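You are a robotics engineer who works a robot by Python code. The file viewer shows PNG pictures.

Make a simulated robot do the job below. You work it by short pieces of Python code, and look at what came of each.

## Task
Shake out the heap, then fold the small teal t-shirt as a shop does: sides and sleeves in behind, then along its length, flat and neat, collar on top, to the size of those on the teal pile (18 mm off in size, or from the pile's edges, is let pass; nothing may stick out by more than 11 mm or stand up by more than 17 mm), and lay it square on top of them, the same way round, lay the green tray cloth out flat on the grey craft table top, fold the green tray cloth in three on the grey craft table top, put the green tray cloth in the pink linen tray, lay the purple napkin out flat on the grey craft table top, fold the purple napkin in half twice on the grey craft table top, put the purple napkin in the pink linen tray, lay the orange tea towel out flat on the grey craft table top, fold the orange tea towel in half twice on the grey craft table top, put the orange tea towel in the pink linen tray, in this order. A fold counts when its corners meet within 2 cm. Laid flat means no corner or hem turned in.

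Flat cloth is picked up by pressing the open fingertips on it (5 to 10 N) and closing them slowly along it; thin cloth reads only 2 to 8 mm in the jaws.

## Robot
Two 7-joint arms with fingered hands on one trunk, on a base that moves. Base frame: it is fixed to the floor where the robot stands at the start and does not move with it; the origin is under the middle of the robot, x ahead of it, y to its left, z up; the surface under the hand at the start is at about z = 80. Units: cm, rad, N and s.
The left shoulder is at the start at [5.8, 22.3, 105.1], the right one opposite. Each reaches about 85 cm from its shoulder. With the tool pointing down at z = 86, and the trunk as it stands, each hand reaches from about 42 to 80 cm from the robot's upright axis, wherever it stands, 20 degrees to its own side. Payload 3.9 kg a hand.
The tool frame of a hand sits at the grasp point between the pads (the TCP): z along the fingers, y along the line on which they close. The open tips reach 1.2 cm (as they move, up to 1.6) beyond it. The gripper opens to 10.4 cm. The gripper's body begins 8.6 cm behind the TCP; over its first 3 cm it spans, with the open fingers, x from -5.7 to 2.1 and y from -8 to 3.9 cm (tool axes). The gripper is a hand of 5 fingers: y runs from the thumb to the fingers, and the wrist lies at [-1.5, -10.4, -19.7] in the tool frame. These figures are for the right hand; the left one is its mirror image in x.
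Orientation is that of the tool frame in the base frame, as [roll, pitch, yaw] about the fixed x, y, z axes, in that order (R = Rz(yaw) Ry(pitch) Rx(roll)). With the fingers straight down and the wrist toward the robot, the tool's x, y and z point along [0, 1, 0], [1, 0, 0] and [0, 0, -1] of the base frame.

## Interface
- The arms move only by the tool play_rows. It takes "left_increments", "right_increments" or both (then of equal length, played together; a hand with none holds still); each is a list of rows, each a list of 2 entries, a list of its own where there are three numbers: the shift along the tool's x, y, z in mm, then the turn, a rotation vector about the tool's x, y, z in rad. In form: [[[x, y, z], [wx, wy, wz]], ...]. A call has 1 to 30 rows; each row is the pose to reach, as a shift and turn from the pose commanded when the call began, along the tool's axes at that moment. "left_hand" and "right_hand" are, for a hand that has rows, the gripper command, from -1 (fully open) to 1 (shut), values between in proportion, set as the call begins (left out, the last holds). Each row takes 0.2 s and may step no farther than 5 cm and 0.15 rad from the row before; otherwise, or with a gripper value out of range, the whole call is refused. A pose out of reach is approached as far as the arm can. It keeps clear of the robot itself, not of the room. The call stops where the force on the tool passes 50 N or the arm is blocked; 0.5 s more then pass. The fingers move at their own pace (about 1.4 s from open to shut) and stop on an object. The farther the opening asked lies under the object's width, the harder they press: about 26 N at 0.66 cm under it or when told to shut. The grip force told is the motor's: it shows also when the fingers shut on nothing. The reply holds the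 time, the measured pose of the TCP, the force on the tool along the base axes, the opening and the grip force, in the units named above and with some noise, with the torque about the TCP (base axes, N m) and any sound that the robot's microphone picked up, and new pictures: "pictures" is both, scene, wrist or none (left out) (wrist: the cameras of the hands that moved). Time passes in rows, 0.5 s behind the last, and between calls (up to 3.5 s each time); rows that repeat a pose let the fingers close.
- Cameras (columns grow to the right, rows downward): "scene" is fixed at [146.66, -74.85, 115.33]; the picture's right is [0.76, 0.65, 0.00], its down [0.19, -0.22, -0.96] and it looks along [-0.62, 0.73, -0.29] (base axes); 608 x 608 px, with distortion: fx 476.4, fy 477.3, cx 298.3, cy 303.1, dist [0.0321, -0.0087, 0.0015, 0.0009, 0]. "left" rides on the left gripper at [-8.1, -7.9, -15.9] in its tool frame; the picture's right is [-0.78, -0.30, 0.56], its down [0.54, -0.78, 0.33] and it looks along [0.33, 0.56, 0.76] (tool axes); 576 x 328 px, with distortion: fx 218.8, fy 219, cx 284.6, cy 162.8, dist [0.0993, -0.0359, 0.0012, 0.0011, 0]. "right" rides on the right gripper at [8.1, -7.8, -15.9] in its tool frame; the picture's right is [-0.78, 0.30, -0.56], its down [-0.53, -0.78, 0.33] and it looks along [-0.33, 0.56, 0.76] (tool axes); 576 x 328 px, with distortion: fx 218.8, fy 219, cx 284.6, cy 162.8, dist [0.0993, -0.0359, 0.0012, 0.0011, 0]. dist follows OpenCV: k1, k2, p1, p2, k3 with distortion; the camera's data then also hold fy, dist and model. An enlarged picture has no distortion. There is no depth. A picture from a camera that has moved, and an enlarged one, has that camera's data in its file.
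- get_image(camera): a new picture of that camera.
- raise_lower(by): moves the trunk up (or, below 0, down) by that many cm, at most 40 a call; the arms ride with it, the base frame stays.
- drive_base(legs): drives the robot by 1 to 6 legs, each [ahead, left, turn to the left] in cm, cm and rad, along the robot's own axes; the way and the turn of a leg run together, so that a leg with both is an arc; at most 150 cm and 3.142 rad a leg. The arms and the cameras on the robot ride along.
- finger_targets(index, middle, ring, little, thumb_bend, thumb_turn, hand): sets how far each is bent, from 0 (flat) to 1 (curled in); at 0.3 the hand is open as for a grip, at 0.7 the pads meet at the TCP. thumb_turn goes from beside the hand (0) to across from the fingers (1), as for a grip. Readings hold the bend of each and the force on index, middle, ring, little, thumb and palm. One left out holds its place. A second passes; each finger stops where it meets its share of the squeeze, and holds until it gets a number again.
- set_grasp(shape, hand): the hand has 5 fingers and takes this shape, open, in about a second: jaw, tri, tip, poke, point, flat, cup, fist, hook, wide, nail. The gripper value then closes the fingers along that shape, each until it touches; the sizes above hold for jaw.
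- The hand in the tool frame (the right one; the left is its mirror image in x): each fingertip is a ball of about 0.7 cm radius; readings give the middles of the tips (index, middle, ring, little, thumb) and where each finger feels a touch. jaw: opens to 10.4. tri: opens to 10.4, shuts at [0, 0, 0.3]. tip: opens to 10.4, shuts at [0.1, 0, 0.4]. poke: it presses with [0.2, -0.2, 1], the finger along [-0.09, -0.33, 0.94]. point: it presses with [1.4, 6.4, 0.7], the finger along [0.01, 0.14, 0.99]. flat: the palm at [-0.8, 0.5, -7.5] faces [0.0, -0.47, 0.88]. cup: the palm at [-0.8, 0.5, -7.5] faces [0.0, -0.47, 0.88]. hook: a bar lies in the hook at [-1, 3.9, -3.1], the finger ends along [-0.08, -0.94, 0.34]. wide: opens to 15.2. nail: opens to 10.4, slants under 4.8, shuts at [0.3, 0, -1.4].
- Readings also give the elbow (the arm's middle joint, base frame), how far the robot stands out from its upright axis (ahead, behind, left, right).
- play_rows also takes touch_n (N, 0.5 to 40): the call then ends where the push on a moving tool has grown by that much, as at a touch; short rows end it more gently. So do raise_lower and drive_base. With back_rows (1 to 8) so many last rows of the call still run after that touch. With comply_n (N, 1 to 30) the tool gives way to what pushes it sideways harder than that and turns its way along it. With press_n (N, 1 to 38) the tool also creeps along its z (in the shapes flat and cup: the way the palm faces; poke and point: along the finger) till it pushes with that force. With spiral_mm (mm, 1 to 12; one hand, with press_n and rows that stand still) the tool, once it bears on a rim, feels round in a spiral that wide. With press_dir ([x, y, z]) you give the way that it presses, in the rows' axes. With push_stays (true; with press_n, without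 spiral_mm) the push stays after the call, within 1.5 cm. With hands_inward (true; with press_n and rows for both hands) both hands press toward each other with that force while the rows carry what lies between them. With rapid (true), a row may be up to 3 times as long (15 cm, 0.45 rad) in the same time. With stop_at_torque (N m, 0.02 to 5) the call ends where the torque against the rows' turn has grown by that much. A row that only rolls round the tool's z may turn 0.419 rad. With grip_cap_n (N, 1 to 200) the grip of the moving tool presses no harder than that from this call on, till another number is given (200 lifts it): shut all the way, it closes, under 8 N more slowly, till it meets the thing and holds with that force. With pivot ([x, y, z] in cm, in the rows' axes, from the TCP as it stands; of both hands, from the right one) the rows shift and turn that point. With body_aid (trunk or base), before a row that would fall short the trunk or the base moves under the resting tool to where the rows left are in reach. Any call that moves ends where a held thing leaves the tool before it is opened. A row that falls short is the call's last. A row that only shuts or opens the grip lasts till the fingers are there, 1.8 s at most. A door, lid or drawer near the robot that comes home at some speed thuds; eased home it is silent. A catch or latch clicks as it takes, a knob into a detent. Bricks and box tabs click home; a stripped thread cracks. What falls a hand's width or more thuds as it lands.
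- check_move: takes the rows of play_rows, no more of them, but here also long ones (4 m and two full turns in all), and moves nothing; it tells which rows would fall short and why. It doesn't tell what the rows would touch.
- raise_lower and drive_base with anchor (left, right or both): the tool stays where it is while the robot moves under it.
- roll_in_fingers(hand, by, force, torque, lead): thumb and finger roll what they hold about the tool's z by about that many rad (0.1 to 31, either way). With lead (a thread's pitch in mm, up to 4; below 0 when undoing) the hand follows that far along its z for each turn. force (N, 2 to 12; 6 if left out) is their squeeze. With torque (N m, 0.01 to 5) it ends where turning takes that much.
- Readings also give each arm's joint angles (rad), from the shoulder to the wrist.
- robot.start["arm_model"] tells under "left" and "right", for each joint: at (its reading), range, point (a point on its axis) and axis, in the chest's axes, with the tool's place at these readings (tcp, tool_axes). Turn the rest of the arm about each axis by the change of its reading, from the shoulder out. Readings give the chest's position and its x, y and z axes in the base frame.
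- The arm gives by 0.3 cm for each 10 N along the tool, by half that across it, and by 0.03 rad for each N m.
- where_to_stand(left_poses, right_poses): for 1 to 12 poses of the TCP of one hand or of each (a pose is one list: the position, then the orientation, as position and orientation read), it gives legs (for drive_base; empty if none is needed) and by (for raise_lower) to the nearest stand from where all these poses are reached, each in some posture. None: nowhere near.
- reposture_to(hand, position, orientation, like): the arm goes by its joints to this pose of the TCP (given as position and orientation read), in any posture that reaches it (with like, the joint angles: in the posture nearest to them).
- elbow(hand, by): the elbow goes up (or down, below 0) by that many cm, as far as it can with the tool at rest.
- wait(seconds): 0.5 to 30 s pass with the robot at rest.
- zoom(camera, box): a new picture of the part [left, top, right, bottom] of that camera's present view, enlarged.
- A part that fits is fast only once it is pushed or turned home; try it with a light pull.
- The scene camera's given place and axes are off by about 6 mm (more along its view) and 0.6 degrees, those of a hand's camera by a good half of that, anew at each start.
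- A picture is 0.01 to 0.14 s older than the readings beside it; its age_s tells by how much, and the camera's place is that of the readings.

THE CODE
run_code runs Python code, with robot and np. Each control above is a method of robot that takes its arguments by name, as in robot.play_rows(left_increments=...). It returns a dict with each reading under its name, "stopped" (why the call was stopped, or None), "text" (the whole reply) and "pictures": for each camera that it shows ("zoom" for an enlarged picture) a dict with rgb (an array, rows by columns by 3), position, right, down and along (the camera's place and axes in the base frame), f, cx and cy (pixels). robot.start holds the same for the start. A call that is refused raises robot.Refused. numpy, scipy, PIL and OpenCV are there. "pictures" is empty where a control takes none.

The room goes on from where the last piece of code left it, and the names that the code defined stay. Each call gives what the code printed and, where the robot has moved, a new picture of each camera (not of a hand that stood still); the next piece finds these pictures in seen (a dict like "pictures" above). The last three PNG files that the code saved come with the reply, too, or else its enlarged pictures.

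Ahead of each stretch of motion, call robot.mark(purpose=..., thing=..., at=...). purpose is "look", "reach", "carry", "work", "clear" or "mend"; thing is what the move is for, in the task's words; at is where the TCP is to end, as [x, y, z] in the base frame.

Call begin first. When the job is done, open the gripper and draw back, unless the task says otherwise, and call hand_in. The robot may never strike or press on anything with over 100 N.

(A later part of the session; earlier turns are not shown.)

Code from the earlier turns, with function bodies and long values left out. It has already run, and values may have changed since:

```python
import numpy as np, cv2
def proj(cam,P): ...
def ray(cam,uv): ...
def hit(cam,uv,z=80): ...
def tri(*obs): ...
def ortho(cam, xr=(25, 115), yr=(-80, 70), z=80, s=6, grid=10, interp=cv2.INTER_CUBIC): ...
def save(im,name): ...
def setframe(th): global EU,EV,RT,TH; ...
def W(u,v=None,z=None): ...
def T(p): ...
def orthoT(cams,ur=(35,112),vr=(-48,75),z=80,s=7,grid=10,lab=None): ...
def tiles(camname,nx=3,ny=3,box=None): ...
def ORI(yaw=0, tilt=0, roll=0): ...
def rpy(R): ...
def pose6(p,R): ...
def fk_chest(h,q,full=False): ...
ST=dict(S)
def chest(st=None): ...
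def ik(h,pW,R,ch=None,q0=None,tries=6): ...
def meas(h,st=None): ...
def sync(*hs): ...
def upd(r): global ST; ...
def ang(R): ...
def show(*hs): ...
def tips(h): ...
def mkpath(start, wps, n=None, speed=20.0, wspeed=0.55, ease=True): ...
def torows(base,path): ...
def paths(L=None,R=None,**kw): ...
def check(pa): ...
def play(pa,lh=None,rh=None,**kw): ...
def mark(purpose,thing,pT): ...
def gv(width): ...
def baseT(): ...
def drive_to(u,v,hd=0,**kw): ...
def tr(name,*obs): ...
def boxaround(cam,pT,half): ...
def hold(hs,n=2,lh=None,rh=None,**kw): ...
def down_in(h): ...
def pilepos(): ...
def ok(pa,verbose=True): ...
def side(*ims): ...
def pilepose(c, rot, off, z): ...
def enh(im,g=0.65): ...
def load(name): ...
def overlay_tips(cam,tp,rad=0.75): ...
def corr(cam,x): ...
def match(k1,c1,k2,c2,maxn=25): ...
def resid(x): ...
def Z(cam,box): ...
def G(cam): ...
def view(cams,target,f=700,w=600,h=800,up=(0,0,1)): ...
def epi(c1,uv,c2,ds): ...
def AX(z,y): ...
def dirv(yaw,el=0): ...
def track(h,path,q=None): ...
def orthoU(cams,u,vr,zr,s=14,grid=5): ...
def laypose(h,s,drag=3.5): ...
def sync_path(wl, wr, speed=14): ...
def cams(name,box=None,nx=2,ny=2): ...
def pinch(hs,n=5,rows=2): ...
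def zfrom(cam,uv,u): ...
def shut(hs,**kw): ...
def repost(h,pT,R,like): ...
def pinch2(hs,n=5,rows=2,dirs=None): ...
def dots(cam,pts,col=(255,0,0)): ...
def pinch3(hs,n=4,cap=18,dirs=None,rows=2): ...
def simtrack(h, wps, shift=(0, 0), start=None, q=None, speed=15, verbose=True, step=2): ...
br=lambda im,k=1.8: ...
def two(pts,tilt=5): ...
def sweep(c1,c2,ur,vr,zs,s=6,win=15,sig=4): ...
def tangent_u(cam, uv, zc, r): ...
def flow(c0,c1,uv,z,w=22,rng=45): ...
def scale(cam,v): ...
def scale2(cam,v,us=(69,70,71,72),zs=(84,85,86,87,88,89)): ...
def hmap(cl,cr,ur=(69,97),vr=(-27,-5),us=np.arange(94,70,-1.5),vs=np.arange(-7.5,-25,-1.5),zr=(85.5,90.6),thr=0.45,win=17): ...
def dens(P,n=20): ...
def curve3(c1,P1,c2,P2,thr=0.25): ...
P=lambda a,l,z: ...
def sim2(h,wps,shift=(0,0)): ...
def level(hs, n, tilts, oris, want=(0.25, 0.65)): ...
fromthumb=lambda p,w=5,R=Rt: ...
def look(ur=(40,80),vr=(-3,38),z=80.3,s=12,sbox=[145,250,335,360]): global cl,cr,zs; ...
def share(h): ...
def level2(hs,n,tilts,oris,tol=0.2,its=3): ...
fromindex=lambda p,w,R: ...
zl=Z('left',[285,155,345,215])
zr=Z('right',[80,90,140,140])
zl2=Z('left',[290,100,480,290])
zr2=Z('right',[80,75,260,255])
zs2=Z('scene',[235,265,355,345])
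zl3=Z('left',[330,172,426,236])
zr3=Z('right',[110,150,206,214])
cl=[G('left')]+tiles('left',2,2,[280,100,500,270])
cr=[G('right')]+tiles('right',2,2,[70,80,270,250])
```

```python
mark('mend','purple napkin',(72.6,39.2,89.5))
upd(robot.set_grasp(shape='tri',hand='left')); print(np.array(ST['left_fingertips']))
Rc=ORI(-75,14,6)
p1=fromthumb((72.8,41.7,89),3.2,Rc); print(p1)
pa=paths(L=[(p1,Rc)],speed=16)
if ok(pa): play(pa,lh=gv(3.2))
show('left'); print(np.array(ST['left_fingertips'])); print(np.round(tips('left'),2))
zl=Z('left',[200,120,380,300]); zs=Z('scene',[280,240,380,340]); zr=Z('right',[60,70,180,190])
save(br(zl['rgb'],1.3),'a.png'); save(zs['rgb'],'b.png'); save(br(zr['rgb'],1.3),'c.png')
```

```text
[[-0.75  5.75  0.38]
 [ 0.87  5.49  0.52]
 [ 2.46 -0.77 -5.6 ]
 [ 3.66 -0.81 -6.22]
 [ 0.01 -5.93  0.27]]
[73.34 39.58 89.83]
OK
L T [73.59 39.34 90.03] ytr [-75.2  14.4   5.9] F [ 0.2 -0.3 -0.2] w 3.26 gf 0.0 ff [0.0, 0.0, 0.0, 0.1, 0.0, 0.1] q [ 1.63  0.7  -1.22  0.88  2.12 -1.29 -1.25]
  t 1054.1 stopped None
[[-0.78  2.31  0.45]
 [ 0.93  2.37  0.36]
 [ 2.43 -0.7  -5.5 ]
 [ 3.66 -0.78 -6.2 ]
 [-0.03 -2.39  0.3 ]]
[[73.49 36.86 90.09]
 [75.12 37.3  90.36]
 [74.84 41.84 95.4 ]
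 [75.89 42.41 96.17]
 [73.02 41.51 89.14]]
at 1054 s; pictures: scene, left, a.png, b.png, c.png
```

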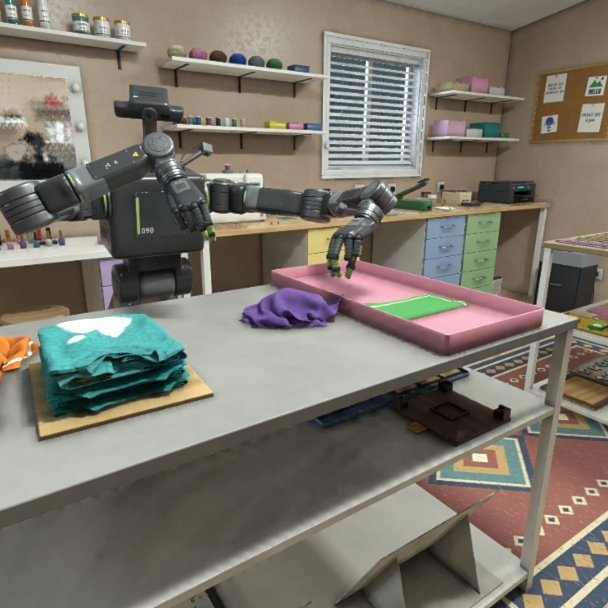

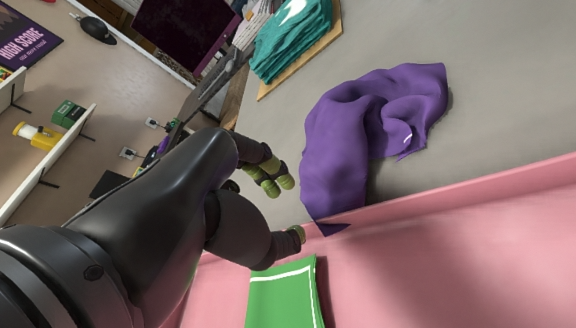

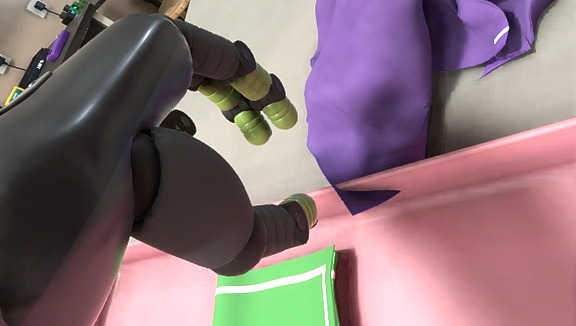

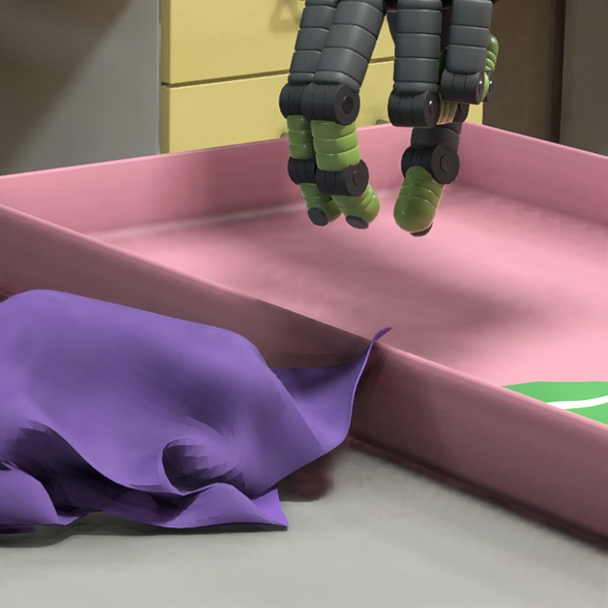

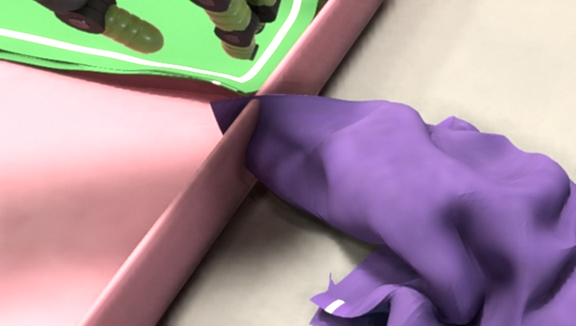

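```python
tip=tr('tip',(zl,(353,214)),(zr,(211,102)),(zs,(392,328)))
def hitv(cam,uv,v):
    a=T(hit(cam,uv,80)); c=T(cam['position']); k=(v-c[1])/(a[1]-c[1]); return c+k*(a-c)
tr('far',(zl,(335,187)),(zr,(257,96)),(zs,(373,342)))
for v in (38.8,39.1): print(np.round(hitv(zl,(400,191),v),2))
print('rim',[np.round(T(hit(zl,uv,84.2)),2) for uv in [(300,196),(450,153),(560,123)]],[np.round(T(hit(zr,uv,84.2)),2) for uv in [(300,50),(150,230)]])
tr('sagfar',(zl,(310,150)),(zs,(345,437)))
tr('nearhem',(zl,(428,155)),(zr,(247,160)))
```

```text
tip [73.39 40.39 84.51] [0.14 0.04 0.16]
far [74.57 38.58 84.49] [0.11 0.02 0.11]
[71.47 38.8  82.59]
[71.11 39.1  83.29]
rim [array([77.39, 38.34, 84.2 ]), array([67.77, 38.21, 84.2 ]), array([63.03, 38.22, 84.2 ])] [array([79.07, 38.46, 84.2 ]), array([65.12, 38.83, 84.2 ])]
sagfar [78.35 34.33 82.31] [0.17 0.17]
nearhem [69.98 37.39 83.51] [0.75 0.75]
at 1054 s; pictures: none, as the robot has not moved
```

```python
Rc2=ORI(-75,22,6); Rc3=ORI(-75,14,6)
mark('mend','purple napkin',fromthumb((73.1,38.2,85.3),3.2,Rc3))
pa=paths(L=[(fromthumb((73.1,41.9,85),3.2,Rc2),Rc2),(fromthumb((73.2,41.6,83.0),3.2,Rc2),Rc2),(fromthumb((73.3,40.1,82.9),3.2,Rc2),Rc2)],speed=7)
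play(pa,touch_n=6)
show('left'); print(np.round(tips('left'),2))
zl=Z('left',[200,120,380,300]); zs=Z('scene',[295,260,375,340]); zr=Z('right',[60,70,180,190])
save(br(zl['rgb'],1.3),'a.png'); save(zs['rgb'],'b.png'); save(br(zr['rgb'],1.3),'c.png')
```

```text
L T [74.   38.11 84.06] ytr [-75.   22.1   6.1] F [ 0.2 -0.2  0.2] w 3.26 gf 0.2 ff [0.1, 0.0, 0.0, 0.1, 0.0, 0.0] q [ 1.45  0.68 -1.11  0.85  2.2  -1.21 -1.4 ]
  t 1057.3 stopped None
[[73.91 35.66 84.44]
 [75.53 36.14 84.71]
 [75.05 41.29 89.1 ]
 [76.05 41.96 89.84]
 [73.46 40.14 82.88]]
at 1057 s; pictures: scene, left, a.png, b.png, c.png
```

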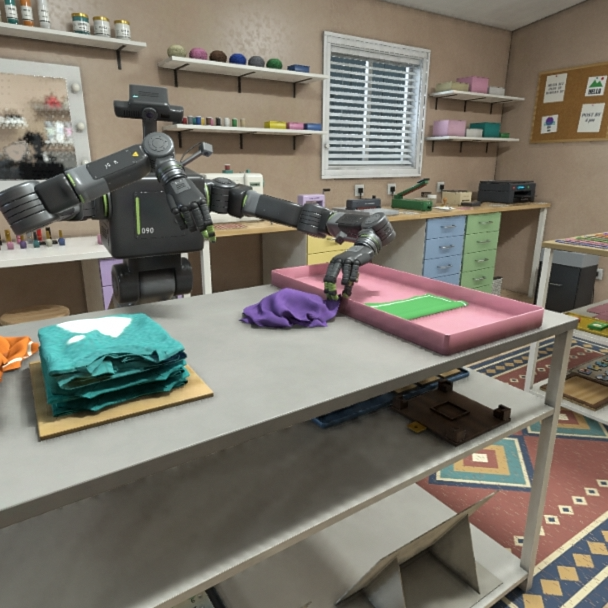

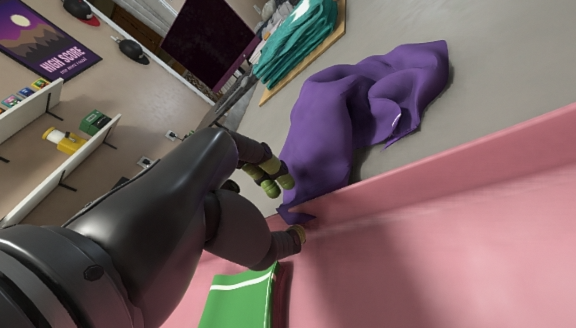

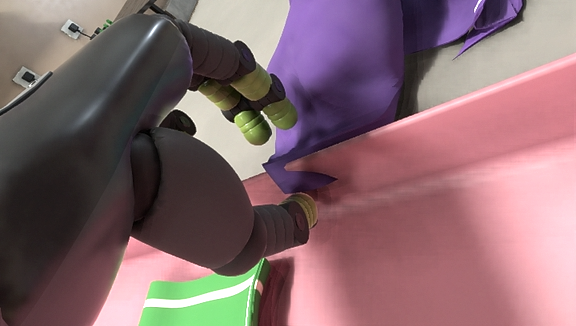

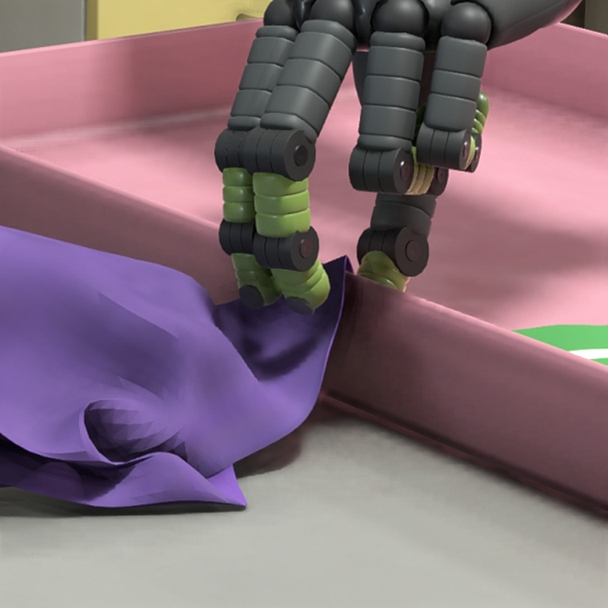

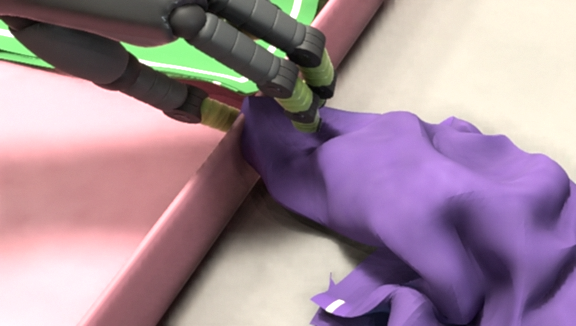

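```python
zl=Z('left',[260,185,340,265]); zr=Z('right',[75,85,135,145])
save(cv2.resize(br(zl['rgb'],1.6),None,fx=1.7,fy=1.7,interpolation=cv2.INTER_CUBIC),'a.png'); save(cv2.resize(br(zr['rgb'],1.4),None,fx=1.7,fy=1.7,interpolation=cv2.INTER_CUBIC),'b.png')
```

```text
at 1057 s; pictures: a.png, b.png
```

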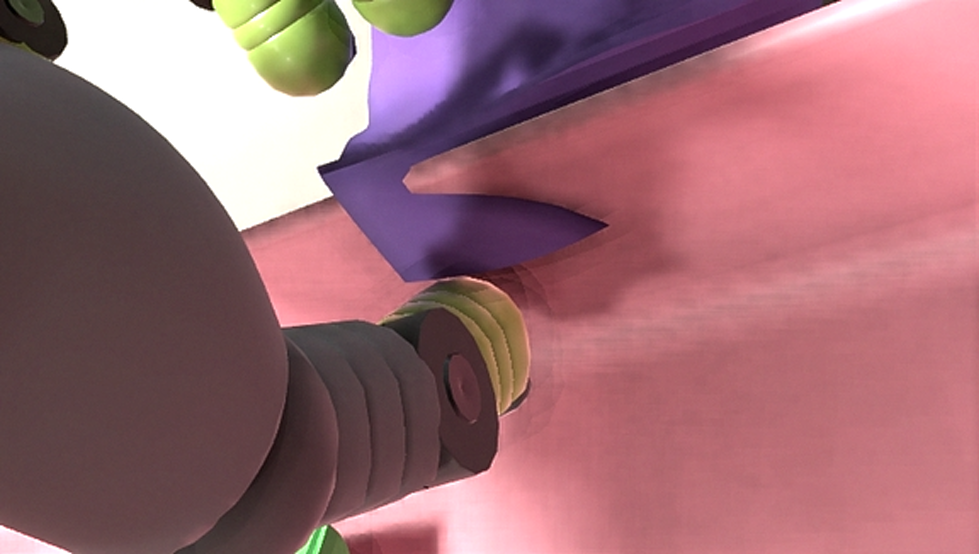

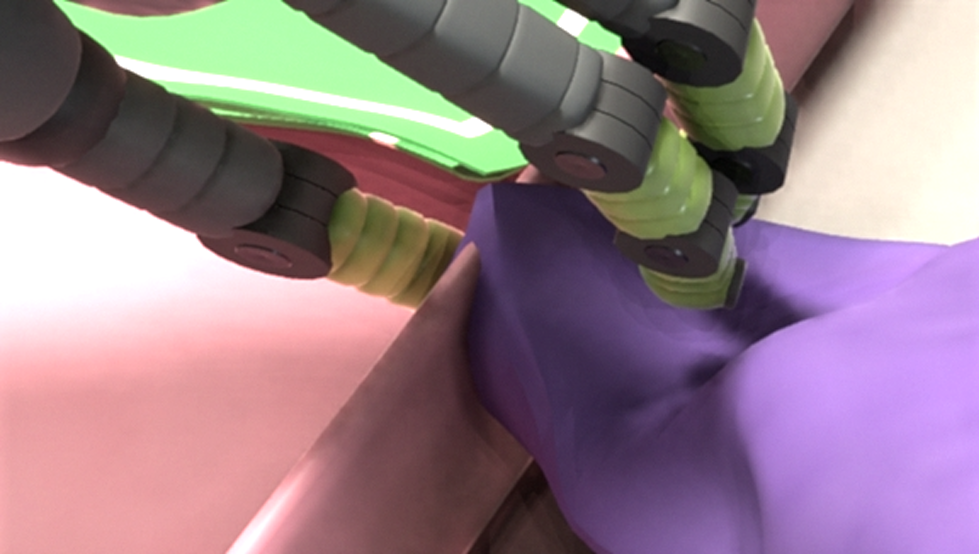

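```python
Rc4=ORI(-75,28,6)
pa=paths(L=[(fromthumb((73.4,40.7,82.3),3.2,Rc4),Rc4),(fromthumb((73.7,40.3,81.8),3.2,Rc4),Rc4),(fromthumb((73.9,39.85,82.0),3.2,Rc4),Rc4),(fromthumb((73.9,39.8,84.6),3.2,Rc2),Rc2)],speed=4)
play(pa,touch_n=6)
show('left'); print(np.round(tips('left'),2))
def peek():
    global zl,zs,zr
    zl=Z('left',[240,160,350,270]); zs=Z('scene',[300,265,370,335]); zr=Z('right',[70,75,160,165])
    save(cv2.resize(br(zl['rgb'],1.5),None,fx=1.5,fy=1.5,interpolation=cv2.INTER_CUBIC),'a.png'); save(zs['rgb'],'b.png'); save(cv2.resize(br(zr['rgb'],1.3),None,fx=1.5,fy=1.5,interpolation=cv2.INTER_CUBIC),'c.png')
peek()
```

```text
L T [74.63 37.87 85.86] ytr [-75.1  22.2   5.9] F [ 0.5 -1.6  1. ] w 3.26 gf 0.0 ff [0.0, 0.0, 0.0, 0.0, 0.0, 0.0] q [ 1.5   0.66 -1.14  0.81  2.21 -1.23 -1.39]
  t 1059.5 stopped None
[[74.52 35.42 86.24]
 [76.15 35.9  86.51]
 [75.69 41.05 90.9 ]
 [76.71 41.72 91.63]
 [74.09 39.89 84.68]]
at 1060 s; pictures: scene, left, a.png, b.png, c.png
```

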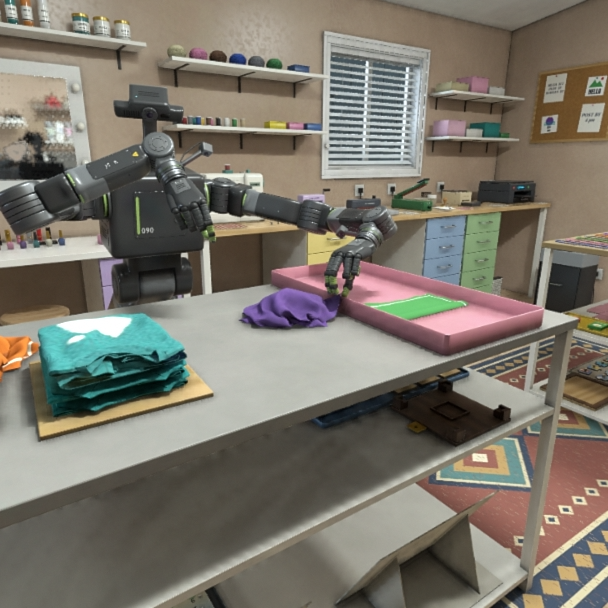

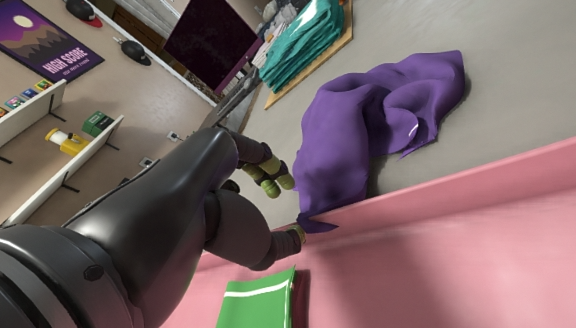

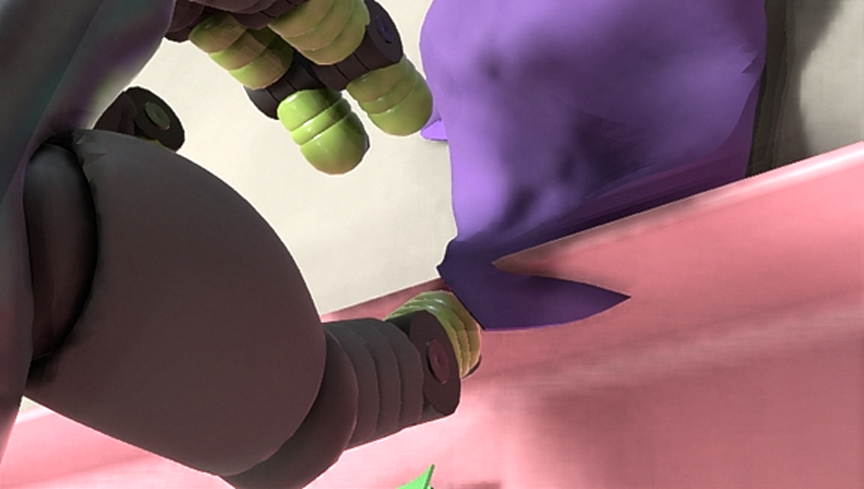

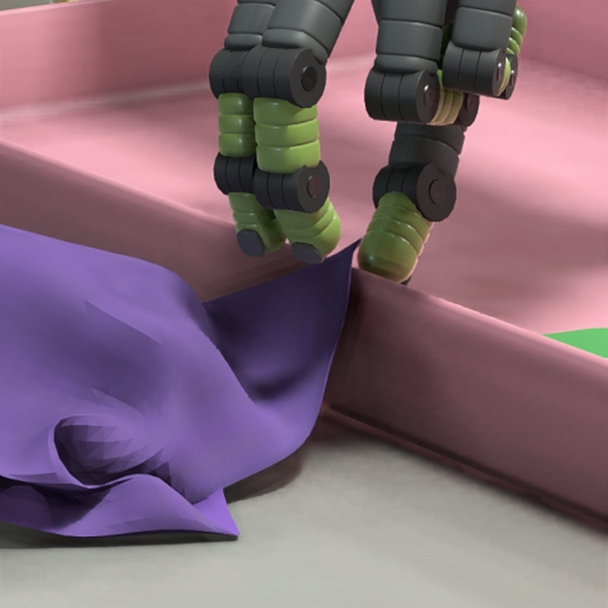

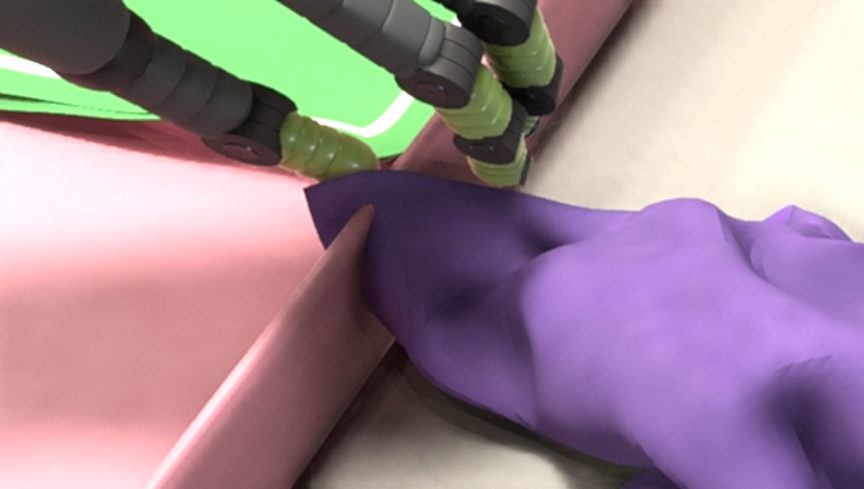

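```python
f=lambda x,y,k=1.5:(x/k,y/k)
tip=tr('tip',(zl,f(483,329)),(zr,f(304,189)),(zs,(362,237)))
tr('tip2',(zl,f(483,329)),(zr,f(304,189)))
print(curve3(zl,np.array([f(483,329),f(460,300),f(438,270),f(445,250),f(457,237),f(455,190),f(445,130)]),zr,np.array([f(304,189),f(340,176),f(385,170),f(450,178),f(520,195),f(600,209),f(640,210)])))
tr('rimx',(zl,f(494,262)),(zr,f(372,205)))
print(np.round(hitv(zl,f(630,297),39.0),2))
```

```text
tip [72.74 40.03 84.81] [0.13 0.06 0.17]
tip2 [72.68 39.94 84.8 ] [0.03 0.03]
[322.   219.33] [[72.7, 39.9, 84.8]]
[306.67 200.  ] [[73.0, 39.4, 85.0], [78.4, 35.8, 79.7]]
[292. 180.] [[73.7, 38.7, 85.0], [75.5, 37.4, 83.3], [79.0, 34.8, 79.7]]
[296.67 166.67] [[73.0, 38.7, 85.6], [76.0, 36.5, 82.7], [78.6, 34.5, 80.1]]
[304.67 158.  ] [[72.4, 38.8, 85.9], [77.3, 35.0, 81.1]]
[303.33 126.67] [[71.9, 38.3, 86.5], [76.6, 34.4, 82.1]]
[296.67  86.67] [[71.6, 37.7, 87.3], [75.7, 33.7, 83.4]]
None
rimx [72.93 38.44 84.46] [0.07 0.07]
[70.84 39.   83.07]
at 1060 s; pictures: none, as the robot has not moved
```

```python
off=np.array([0.18,0.08,0.05])
ft=lambda p,R,w=3.2: (fromthumb(np.array(p)-off,w,R),R)
pa=paths(L=[ft((74.0,40.1,83.4),Rc2),ft((73.2,39.95,83.0),Rc2),ft((72.5,39.9,83.2),Rc2),ft((72.4,39.75,84.6),Rc2),ft((72.5,39.2,85.4),Rc3)],speed=4)
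play(pa,touch_n=6)
show('left'); print(np.round(tips('left'),2)); peek()
```

```text
L T [73.1  36.87 86.21] ytr [-75.1  14.3   6. ] F [ 0.6 -0.4  0.8] w 3.26 gf 0.0 ff [0.1, 0.1, 0.0, 0.0, 0.0, 0.1] q [ 1.57  0.71 -1.24  0.97  2.12 -1.18 -1.23]
  t 1062.2 stopped None
[[73.   34.39 86.27]
 [74.64 34.84 86.54]
 [74.34 39.37 91.58]
 [75.38 39.94 92.36]
 [72.52 39.04 85.33]]
at 1062 s; pictures: scene, left, a.png, b.png, c.png
```

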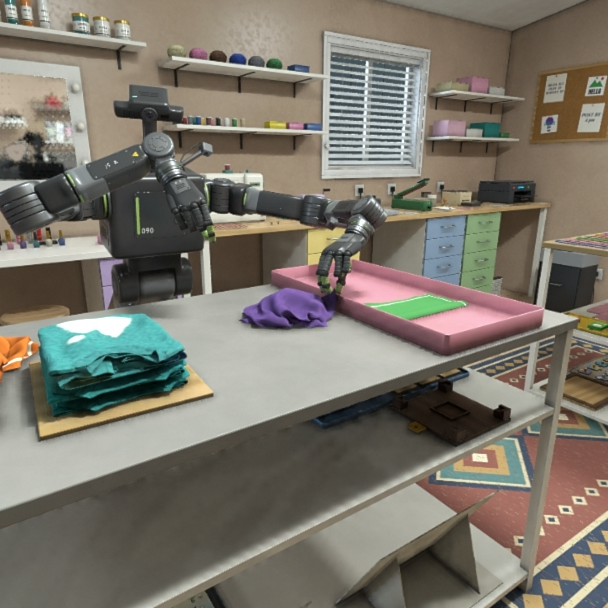

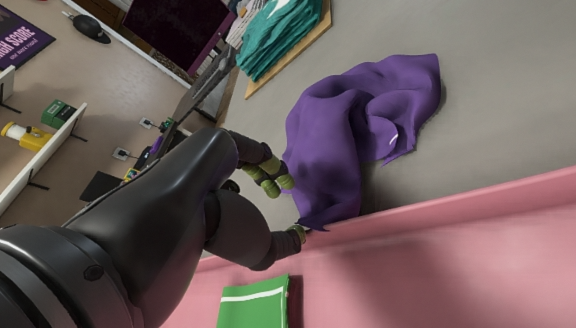

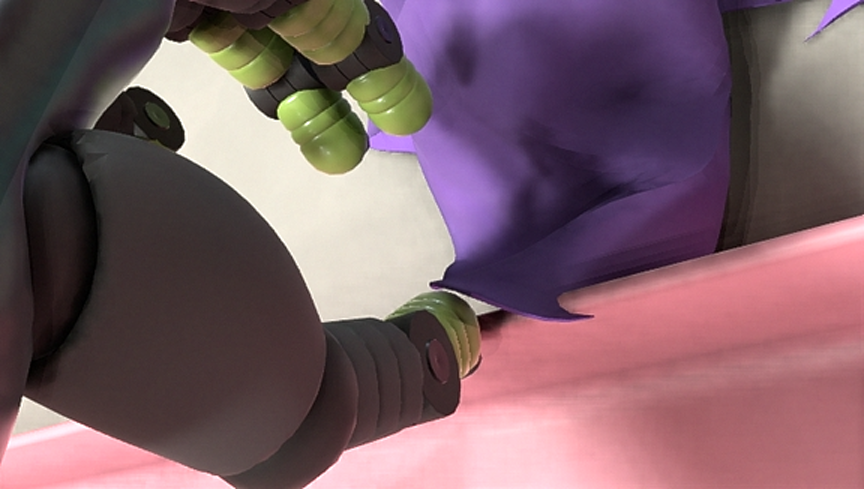

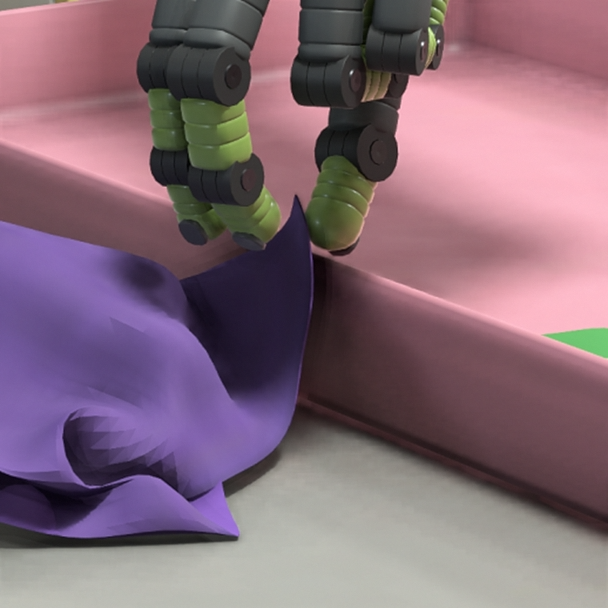

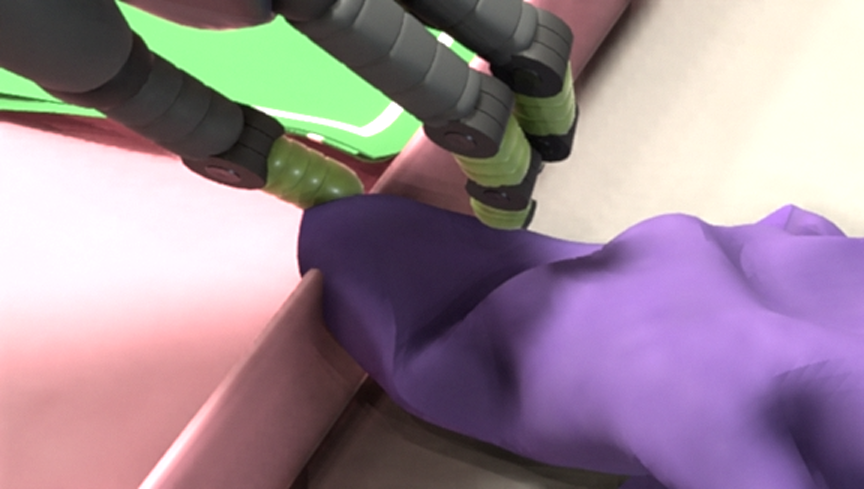

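```python
tip=tr('tip',(zl,f(431,285)),(zs,(296,194)))
Rc5=ORI(-82,10,6)
off=np.array([0.05,-0.08,0.0])
pa=paths(L=[ft((72.2,38.3,85.2),Rc5,2.4),ft((72.0,37.6,84.75),Rc5,1.7)],speed=3)
play(pa,lh=gv(1.7),touch_n=6)
show('left'); print(np.round(tips('left'),2)); peek()
```

```text
tip [72.19 38.28 86.23] [0. 0.]
  STOPPED: stopped in row 3 (left hand): the force on the tool changed by as much as was asked; the commanded pose now lies on the row's line, as far along as the tool got
L T [72.47 36.36 86.12] ytr [-81.8  10.2   6.1] F [ 1.3 -0.  -0.5] w 1.32 gf 15.1 ff [0.0, 0.0, 0.1, 0.1, 0.1, 0.0] q [ 1.6   0.65 -1.25  0.9   2.09 -1.3  -1.31]
  t 1063.5 stopped stopped in row 3 (left hand): the force on the tool changed by as much as was asked; the commanded pose now lies on the row's line, as far along as the tool got
[[71.82 35.42 85.99]
 [73.45 35.78 86.38]
 [74.   38.32 92.3 ]
 [75.03 38.79 92.9 ]
 [72.27 36.5  86.29]]
at 1064 s; pictures: scene, left, a.png, b.png, c.png
```

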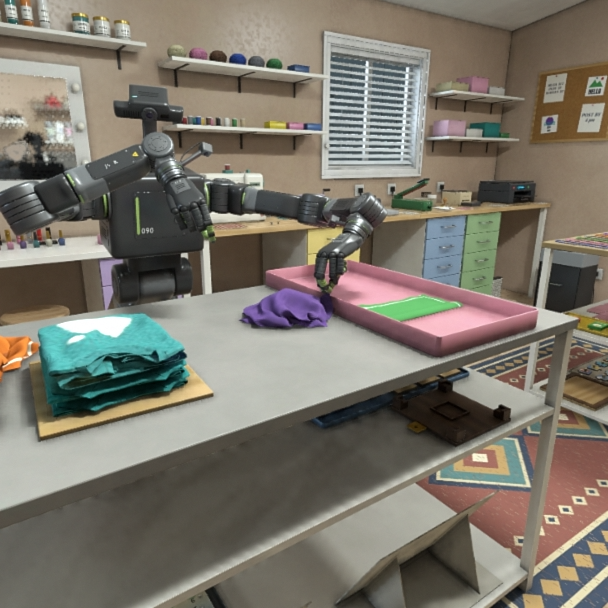

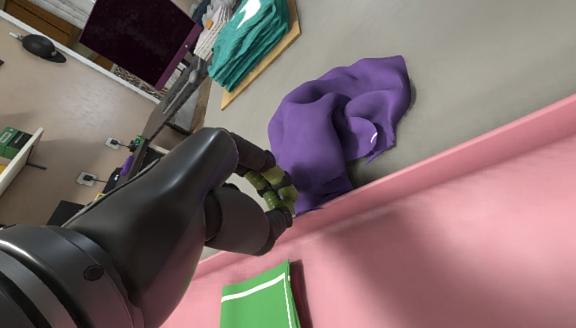

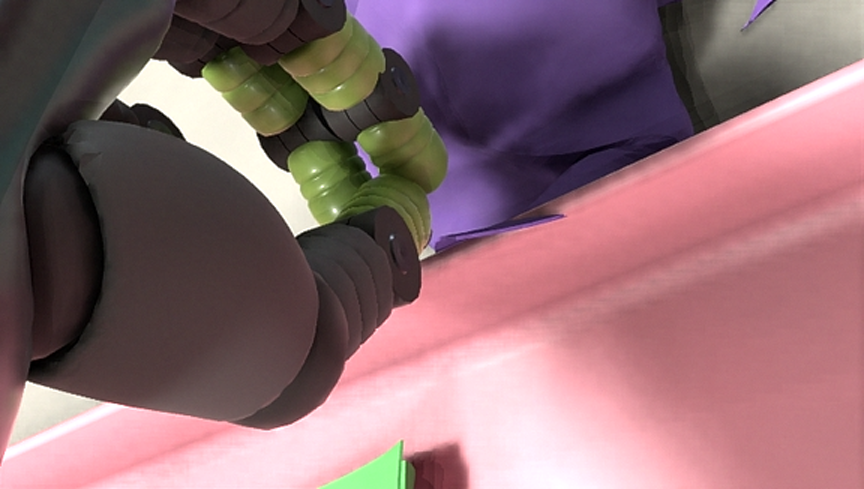

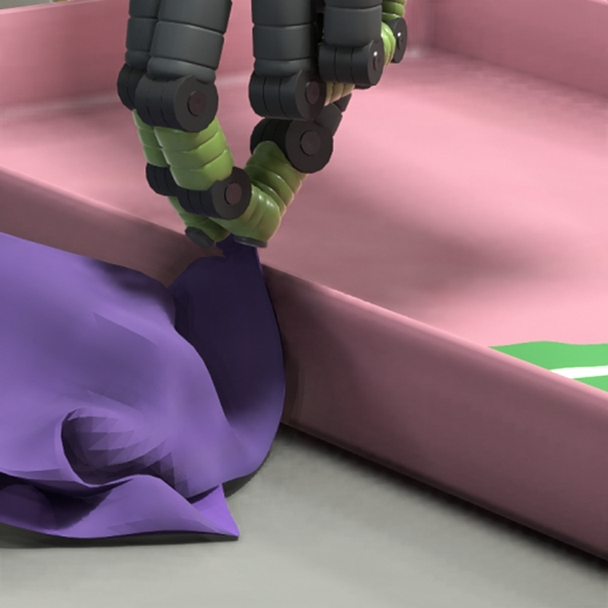

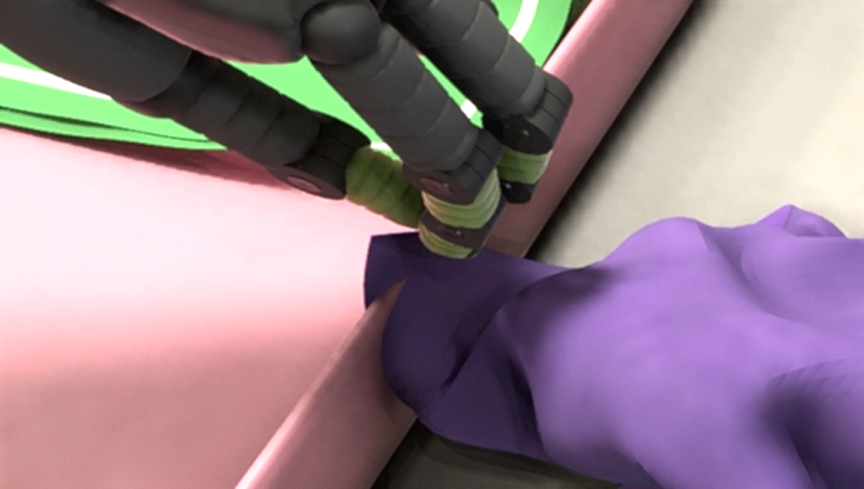

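```python
l=G('left'); r_=G('right'); s_=G('scene')
print('rim L',[np.round(T(hit(zl,f(*uv),84.4)),2) for uv in [(440,256),(690,137),(860,62)]])
print('rim R',[np.round(T(hit(zr,f(*uv),84.4)),2) for uv in [(245,485),(400,282),(600,5)]])
tr('tip',(zl,f(436,243)),(zr,f(371,236)))
zt=Z('scene',[255,230,555,380]); save(zt['rgb'],'a.png')
save(orthoT([s_],(35,112),(25,78),84.4,s=9,grid=5),'b.png')
save(np.vstack([br(l['rgb'],1.2),r_['rgb']]),'c.png')
```

```text
rim L [array([72.58, 36.49, 84.4 ]), array([66.82, 36.33, 84.4 ]), array([63.77, 36.35, 84.4 ])]
rim R [array([64.08, 36.72, 84.4 ]), array([70.81, 36.59, 84.4 ]), array([82.97, 36.65, 84.4 ])]
tip [71.32 37.05 85.83] [0.17 0.17]
at 1064 s; pictures: a.png, b.png, c.png
```

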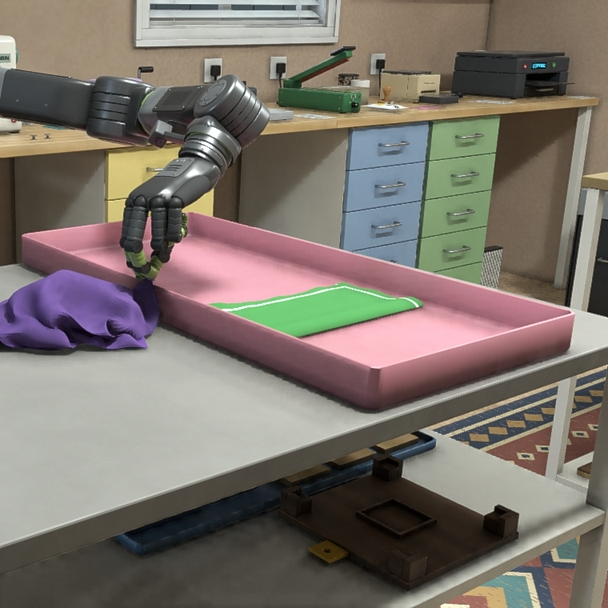

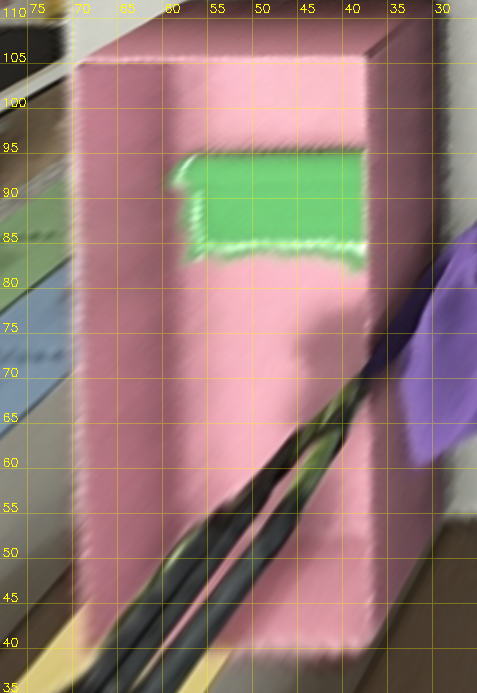

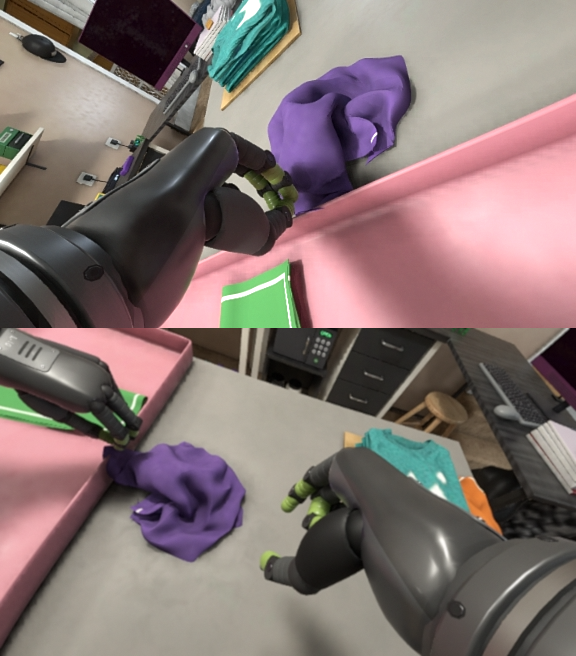

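```python
Rd=ORI(-87,4,10)
print(sim2('left',[((71.3,36.7,87),Rd),((71.3,36.7,84),Rd),((71.3,39,85.6),Rd)]))
mark('mend','purple napkin',(71.3,36.7,84.1))
pa=paths(L=[((72.0,36.3,87.4),Rd),((71.3,36.7,87.3),Rd)],speed=4)
play(pa,lh=gv(2.2))
pa=paths(L=[((71.2,36.7,84.1),Rd)],speed=4)
play(pa,touch_n=5)
show('left'); print(np.round(tips('left'),2)); peek()
```

```text
(np.float64(0.0), array([ 1.59,  0.67, -1.29,  0.96,  2.01, -1.33, -1.38]), array([ 1.63,  0.7 , -1.27,  1.  ,  2.05, -1.28, -1.31]), array([ 1.61,  0.7 , -1.28,  0.96,  2.02, -1.33, -1.38]), array([ 39.,  56., 102.]))
L T [71.18 36.78 83.93] ytr [-87.1   3.9  10. ] F [ 0.2  0.2 -0.4] w 2.14 gf 0.0 ff [0.0, 0.0, 0.0, 0.0, 0.1, 0.0] q [ 1.57  0.69 -1.27  1.02  1.99 -1.28 -1.34]
  t 1066.4 stopped None
[[70.47 34.88 83.52]
 [72.27 35.04 83.83]
 [72.6  37.99 89.72]
 [73.56 38.16 90.57]
 [71.18 38.62 83.49]]
at 1066 s; pictures: scene, left, a.png, b.png, c.png
```

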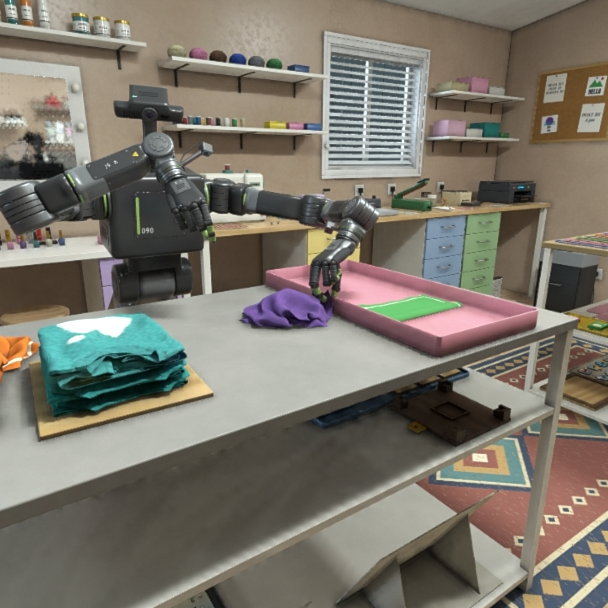

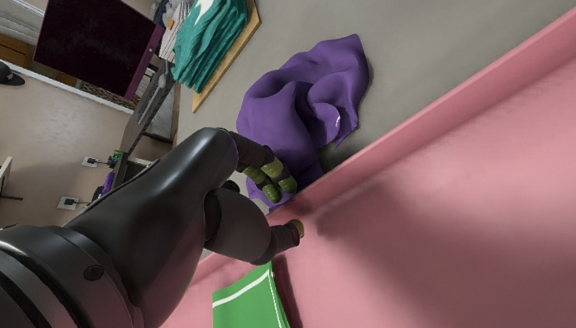

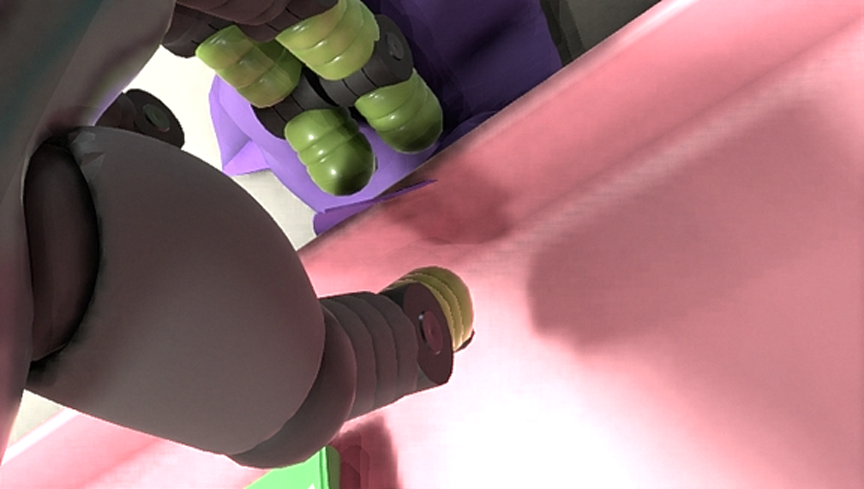

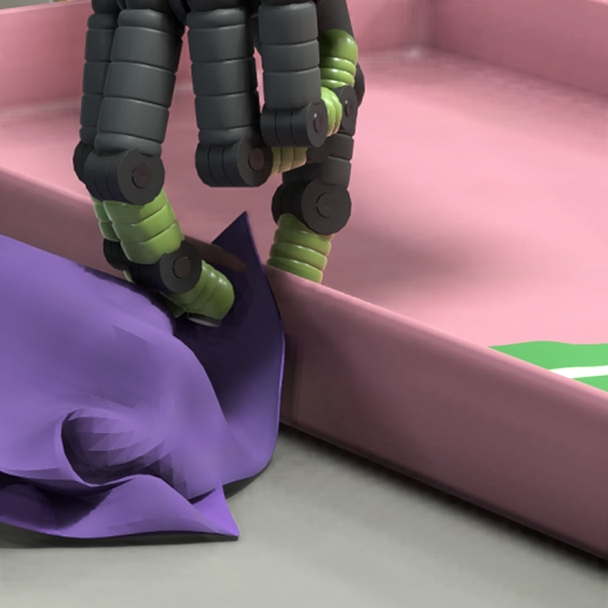

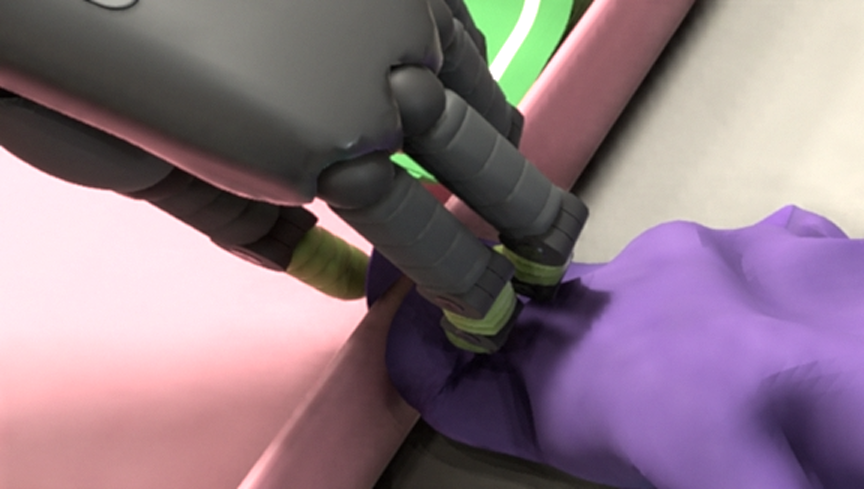

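```python
pa=paths(L=[((71.4,37.7,84.0),Rd),((71.4,38.4,84.7),Rd),((71.4,39.0,85.25),Rd)],speed=2.2)
play(pa,touch_n=12)
show('left'); print(np.round(tips('left'),2)); peek()
```

```text
L T [71.51 38.83 85.04] ytr [-87.3   4.   10.1] F [ 0.1 -3.6  0.6] w 2.22 gf 0.0 ff [0.0, 0.0, 0.1, 0.0, 0.1, 0.0] q [ 1.59  0.69 -1.25  0.96  2.   -1.34 -1.39]
  t 1068.5 stopped None
[[70.82 37.01 84.62]
 [72.58 37.09 84.95]
 [72.92 40.04 90.83]
 [73.88 40.2  91.68]
 [71.51 40.66 84.6 ]]
at 1069 s; pictures: scene, left, a.png, b.png, c.png
```

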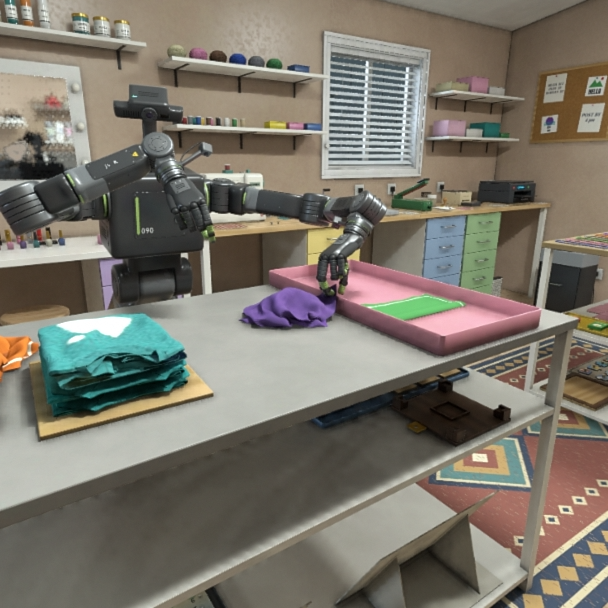

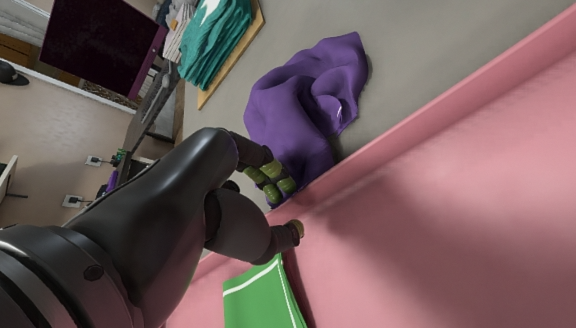

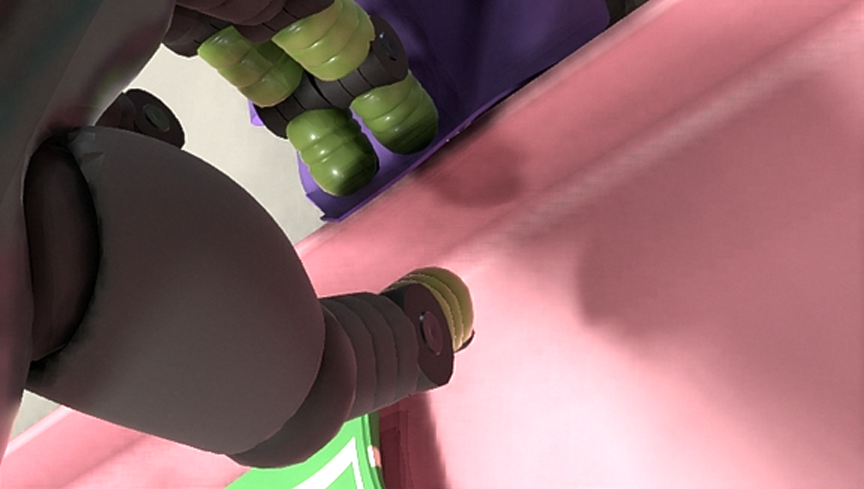

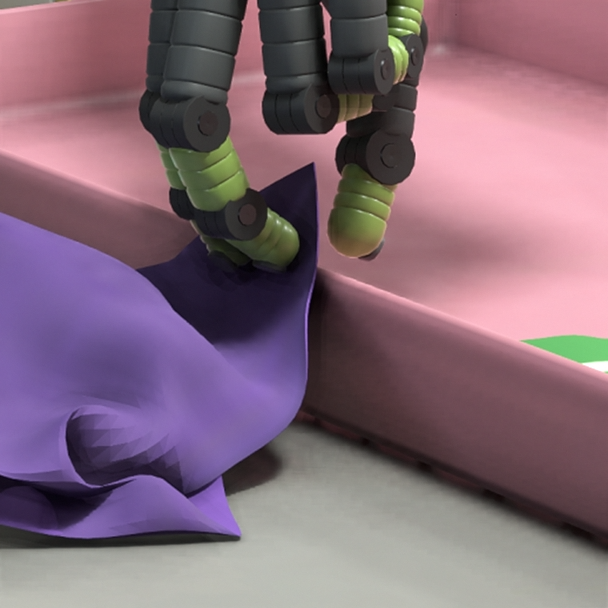

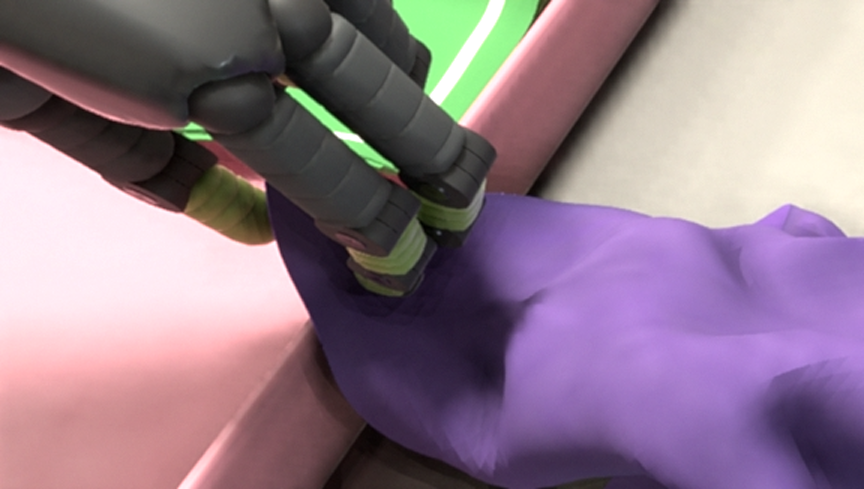

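```python
pa=paths(L=[((71.4,38.3,85.65),Rd)],n=2)
play(pa,lh=1,grip_cap_n=10)
for i in range(2):
    if ST['left_gripper_force']>6: break
    hold(['left'],1)
show('left'); print(np.round(tips('left'),2)); print(np.array(ST['left_fingertips'])); peek()
```

```text
L T [71.44 38.15 85.65] ytr [-87.3   4.3  10. ] F [-0.1 -3.3  4. ] w 0.01 gf 9.9 ff [0.0, 0.0, 0.1, 0.0, 0.0, 0.0] q [ 1.6   0.69 -1.25  0.97  2.   -1.33 -1.36]
  t 1070.4 stopped None
[[70.63 37.49 85.13]
 [72.51 37.63 85.4 ]
 [72.92 39.38 91.76]
 [73.8  39.6  92.51]
 [71.35 38.75 85.32]]
[[-0.92  0.58  0.41]
 [ 0.98  0.55  0.47]
 [ 2.59 -0.7  -5.82]
 [ 3.6  -0.82 -6.41]
 [-0.11 -0.63  0.27]]
at 1071 s; pictures: scene, left, a.png, b.png, c.png
```

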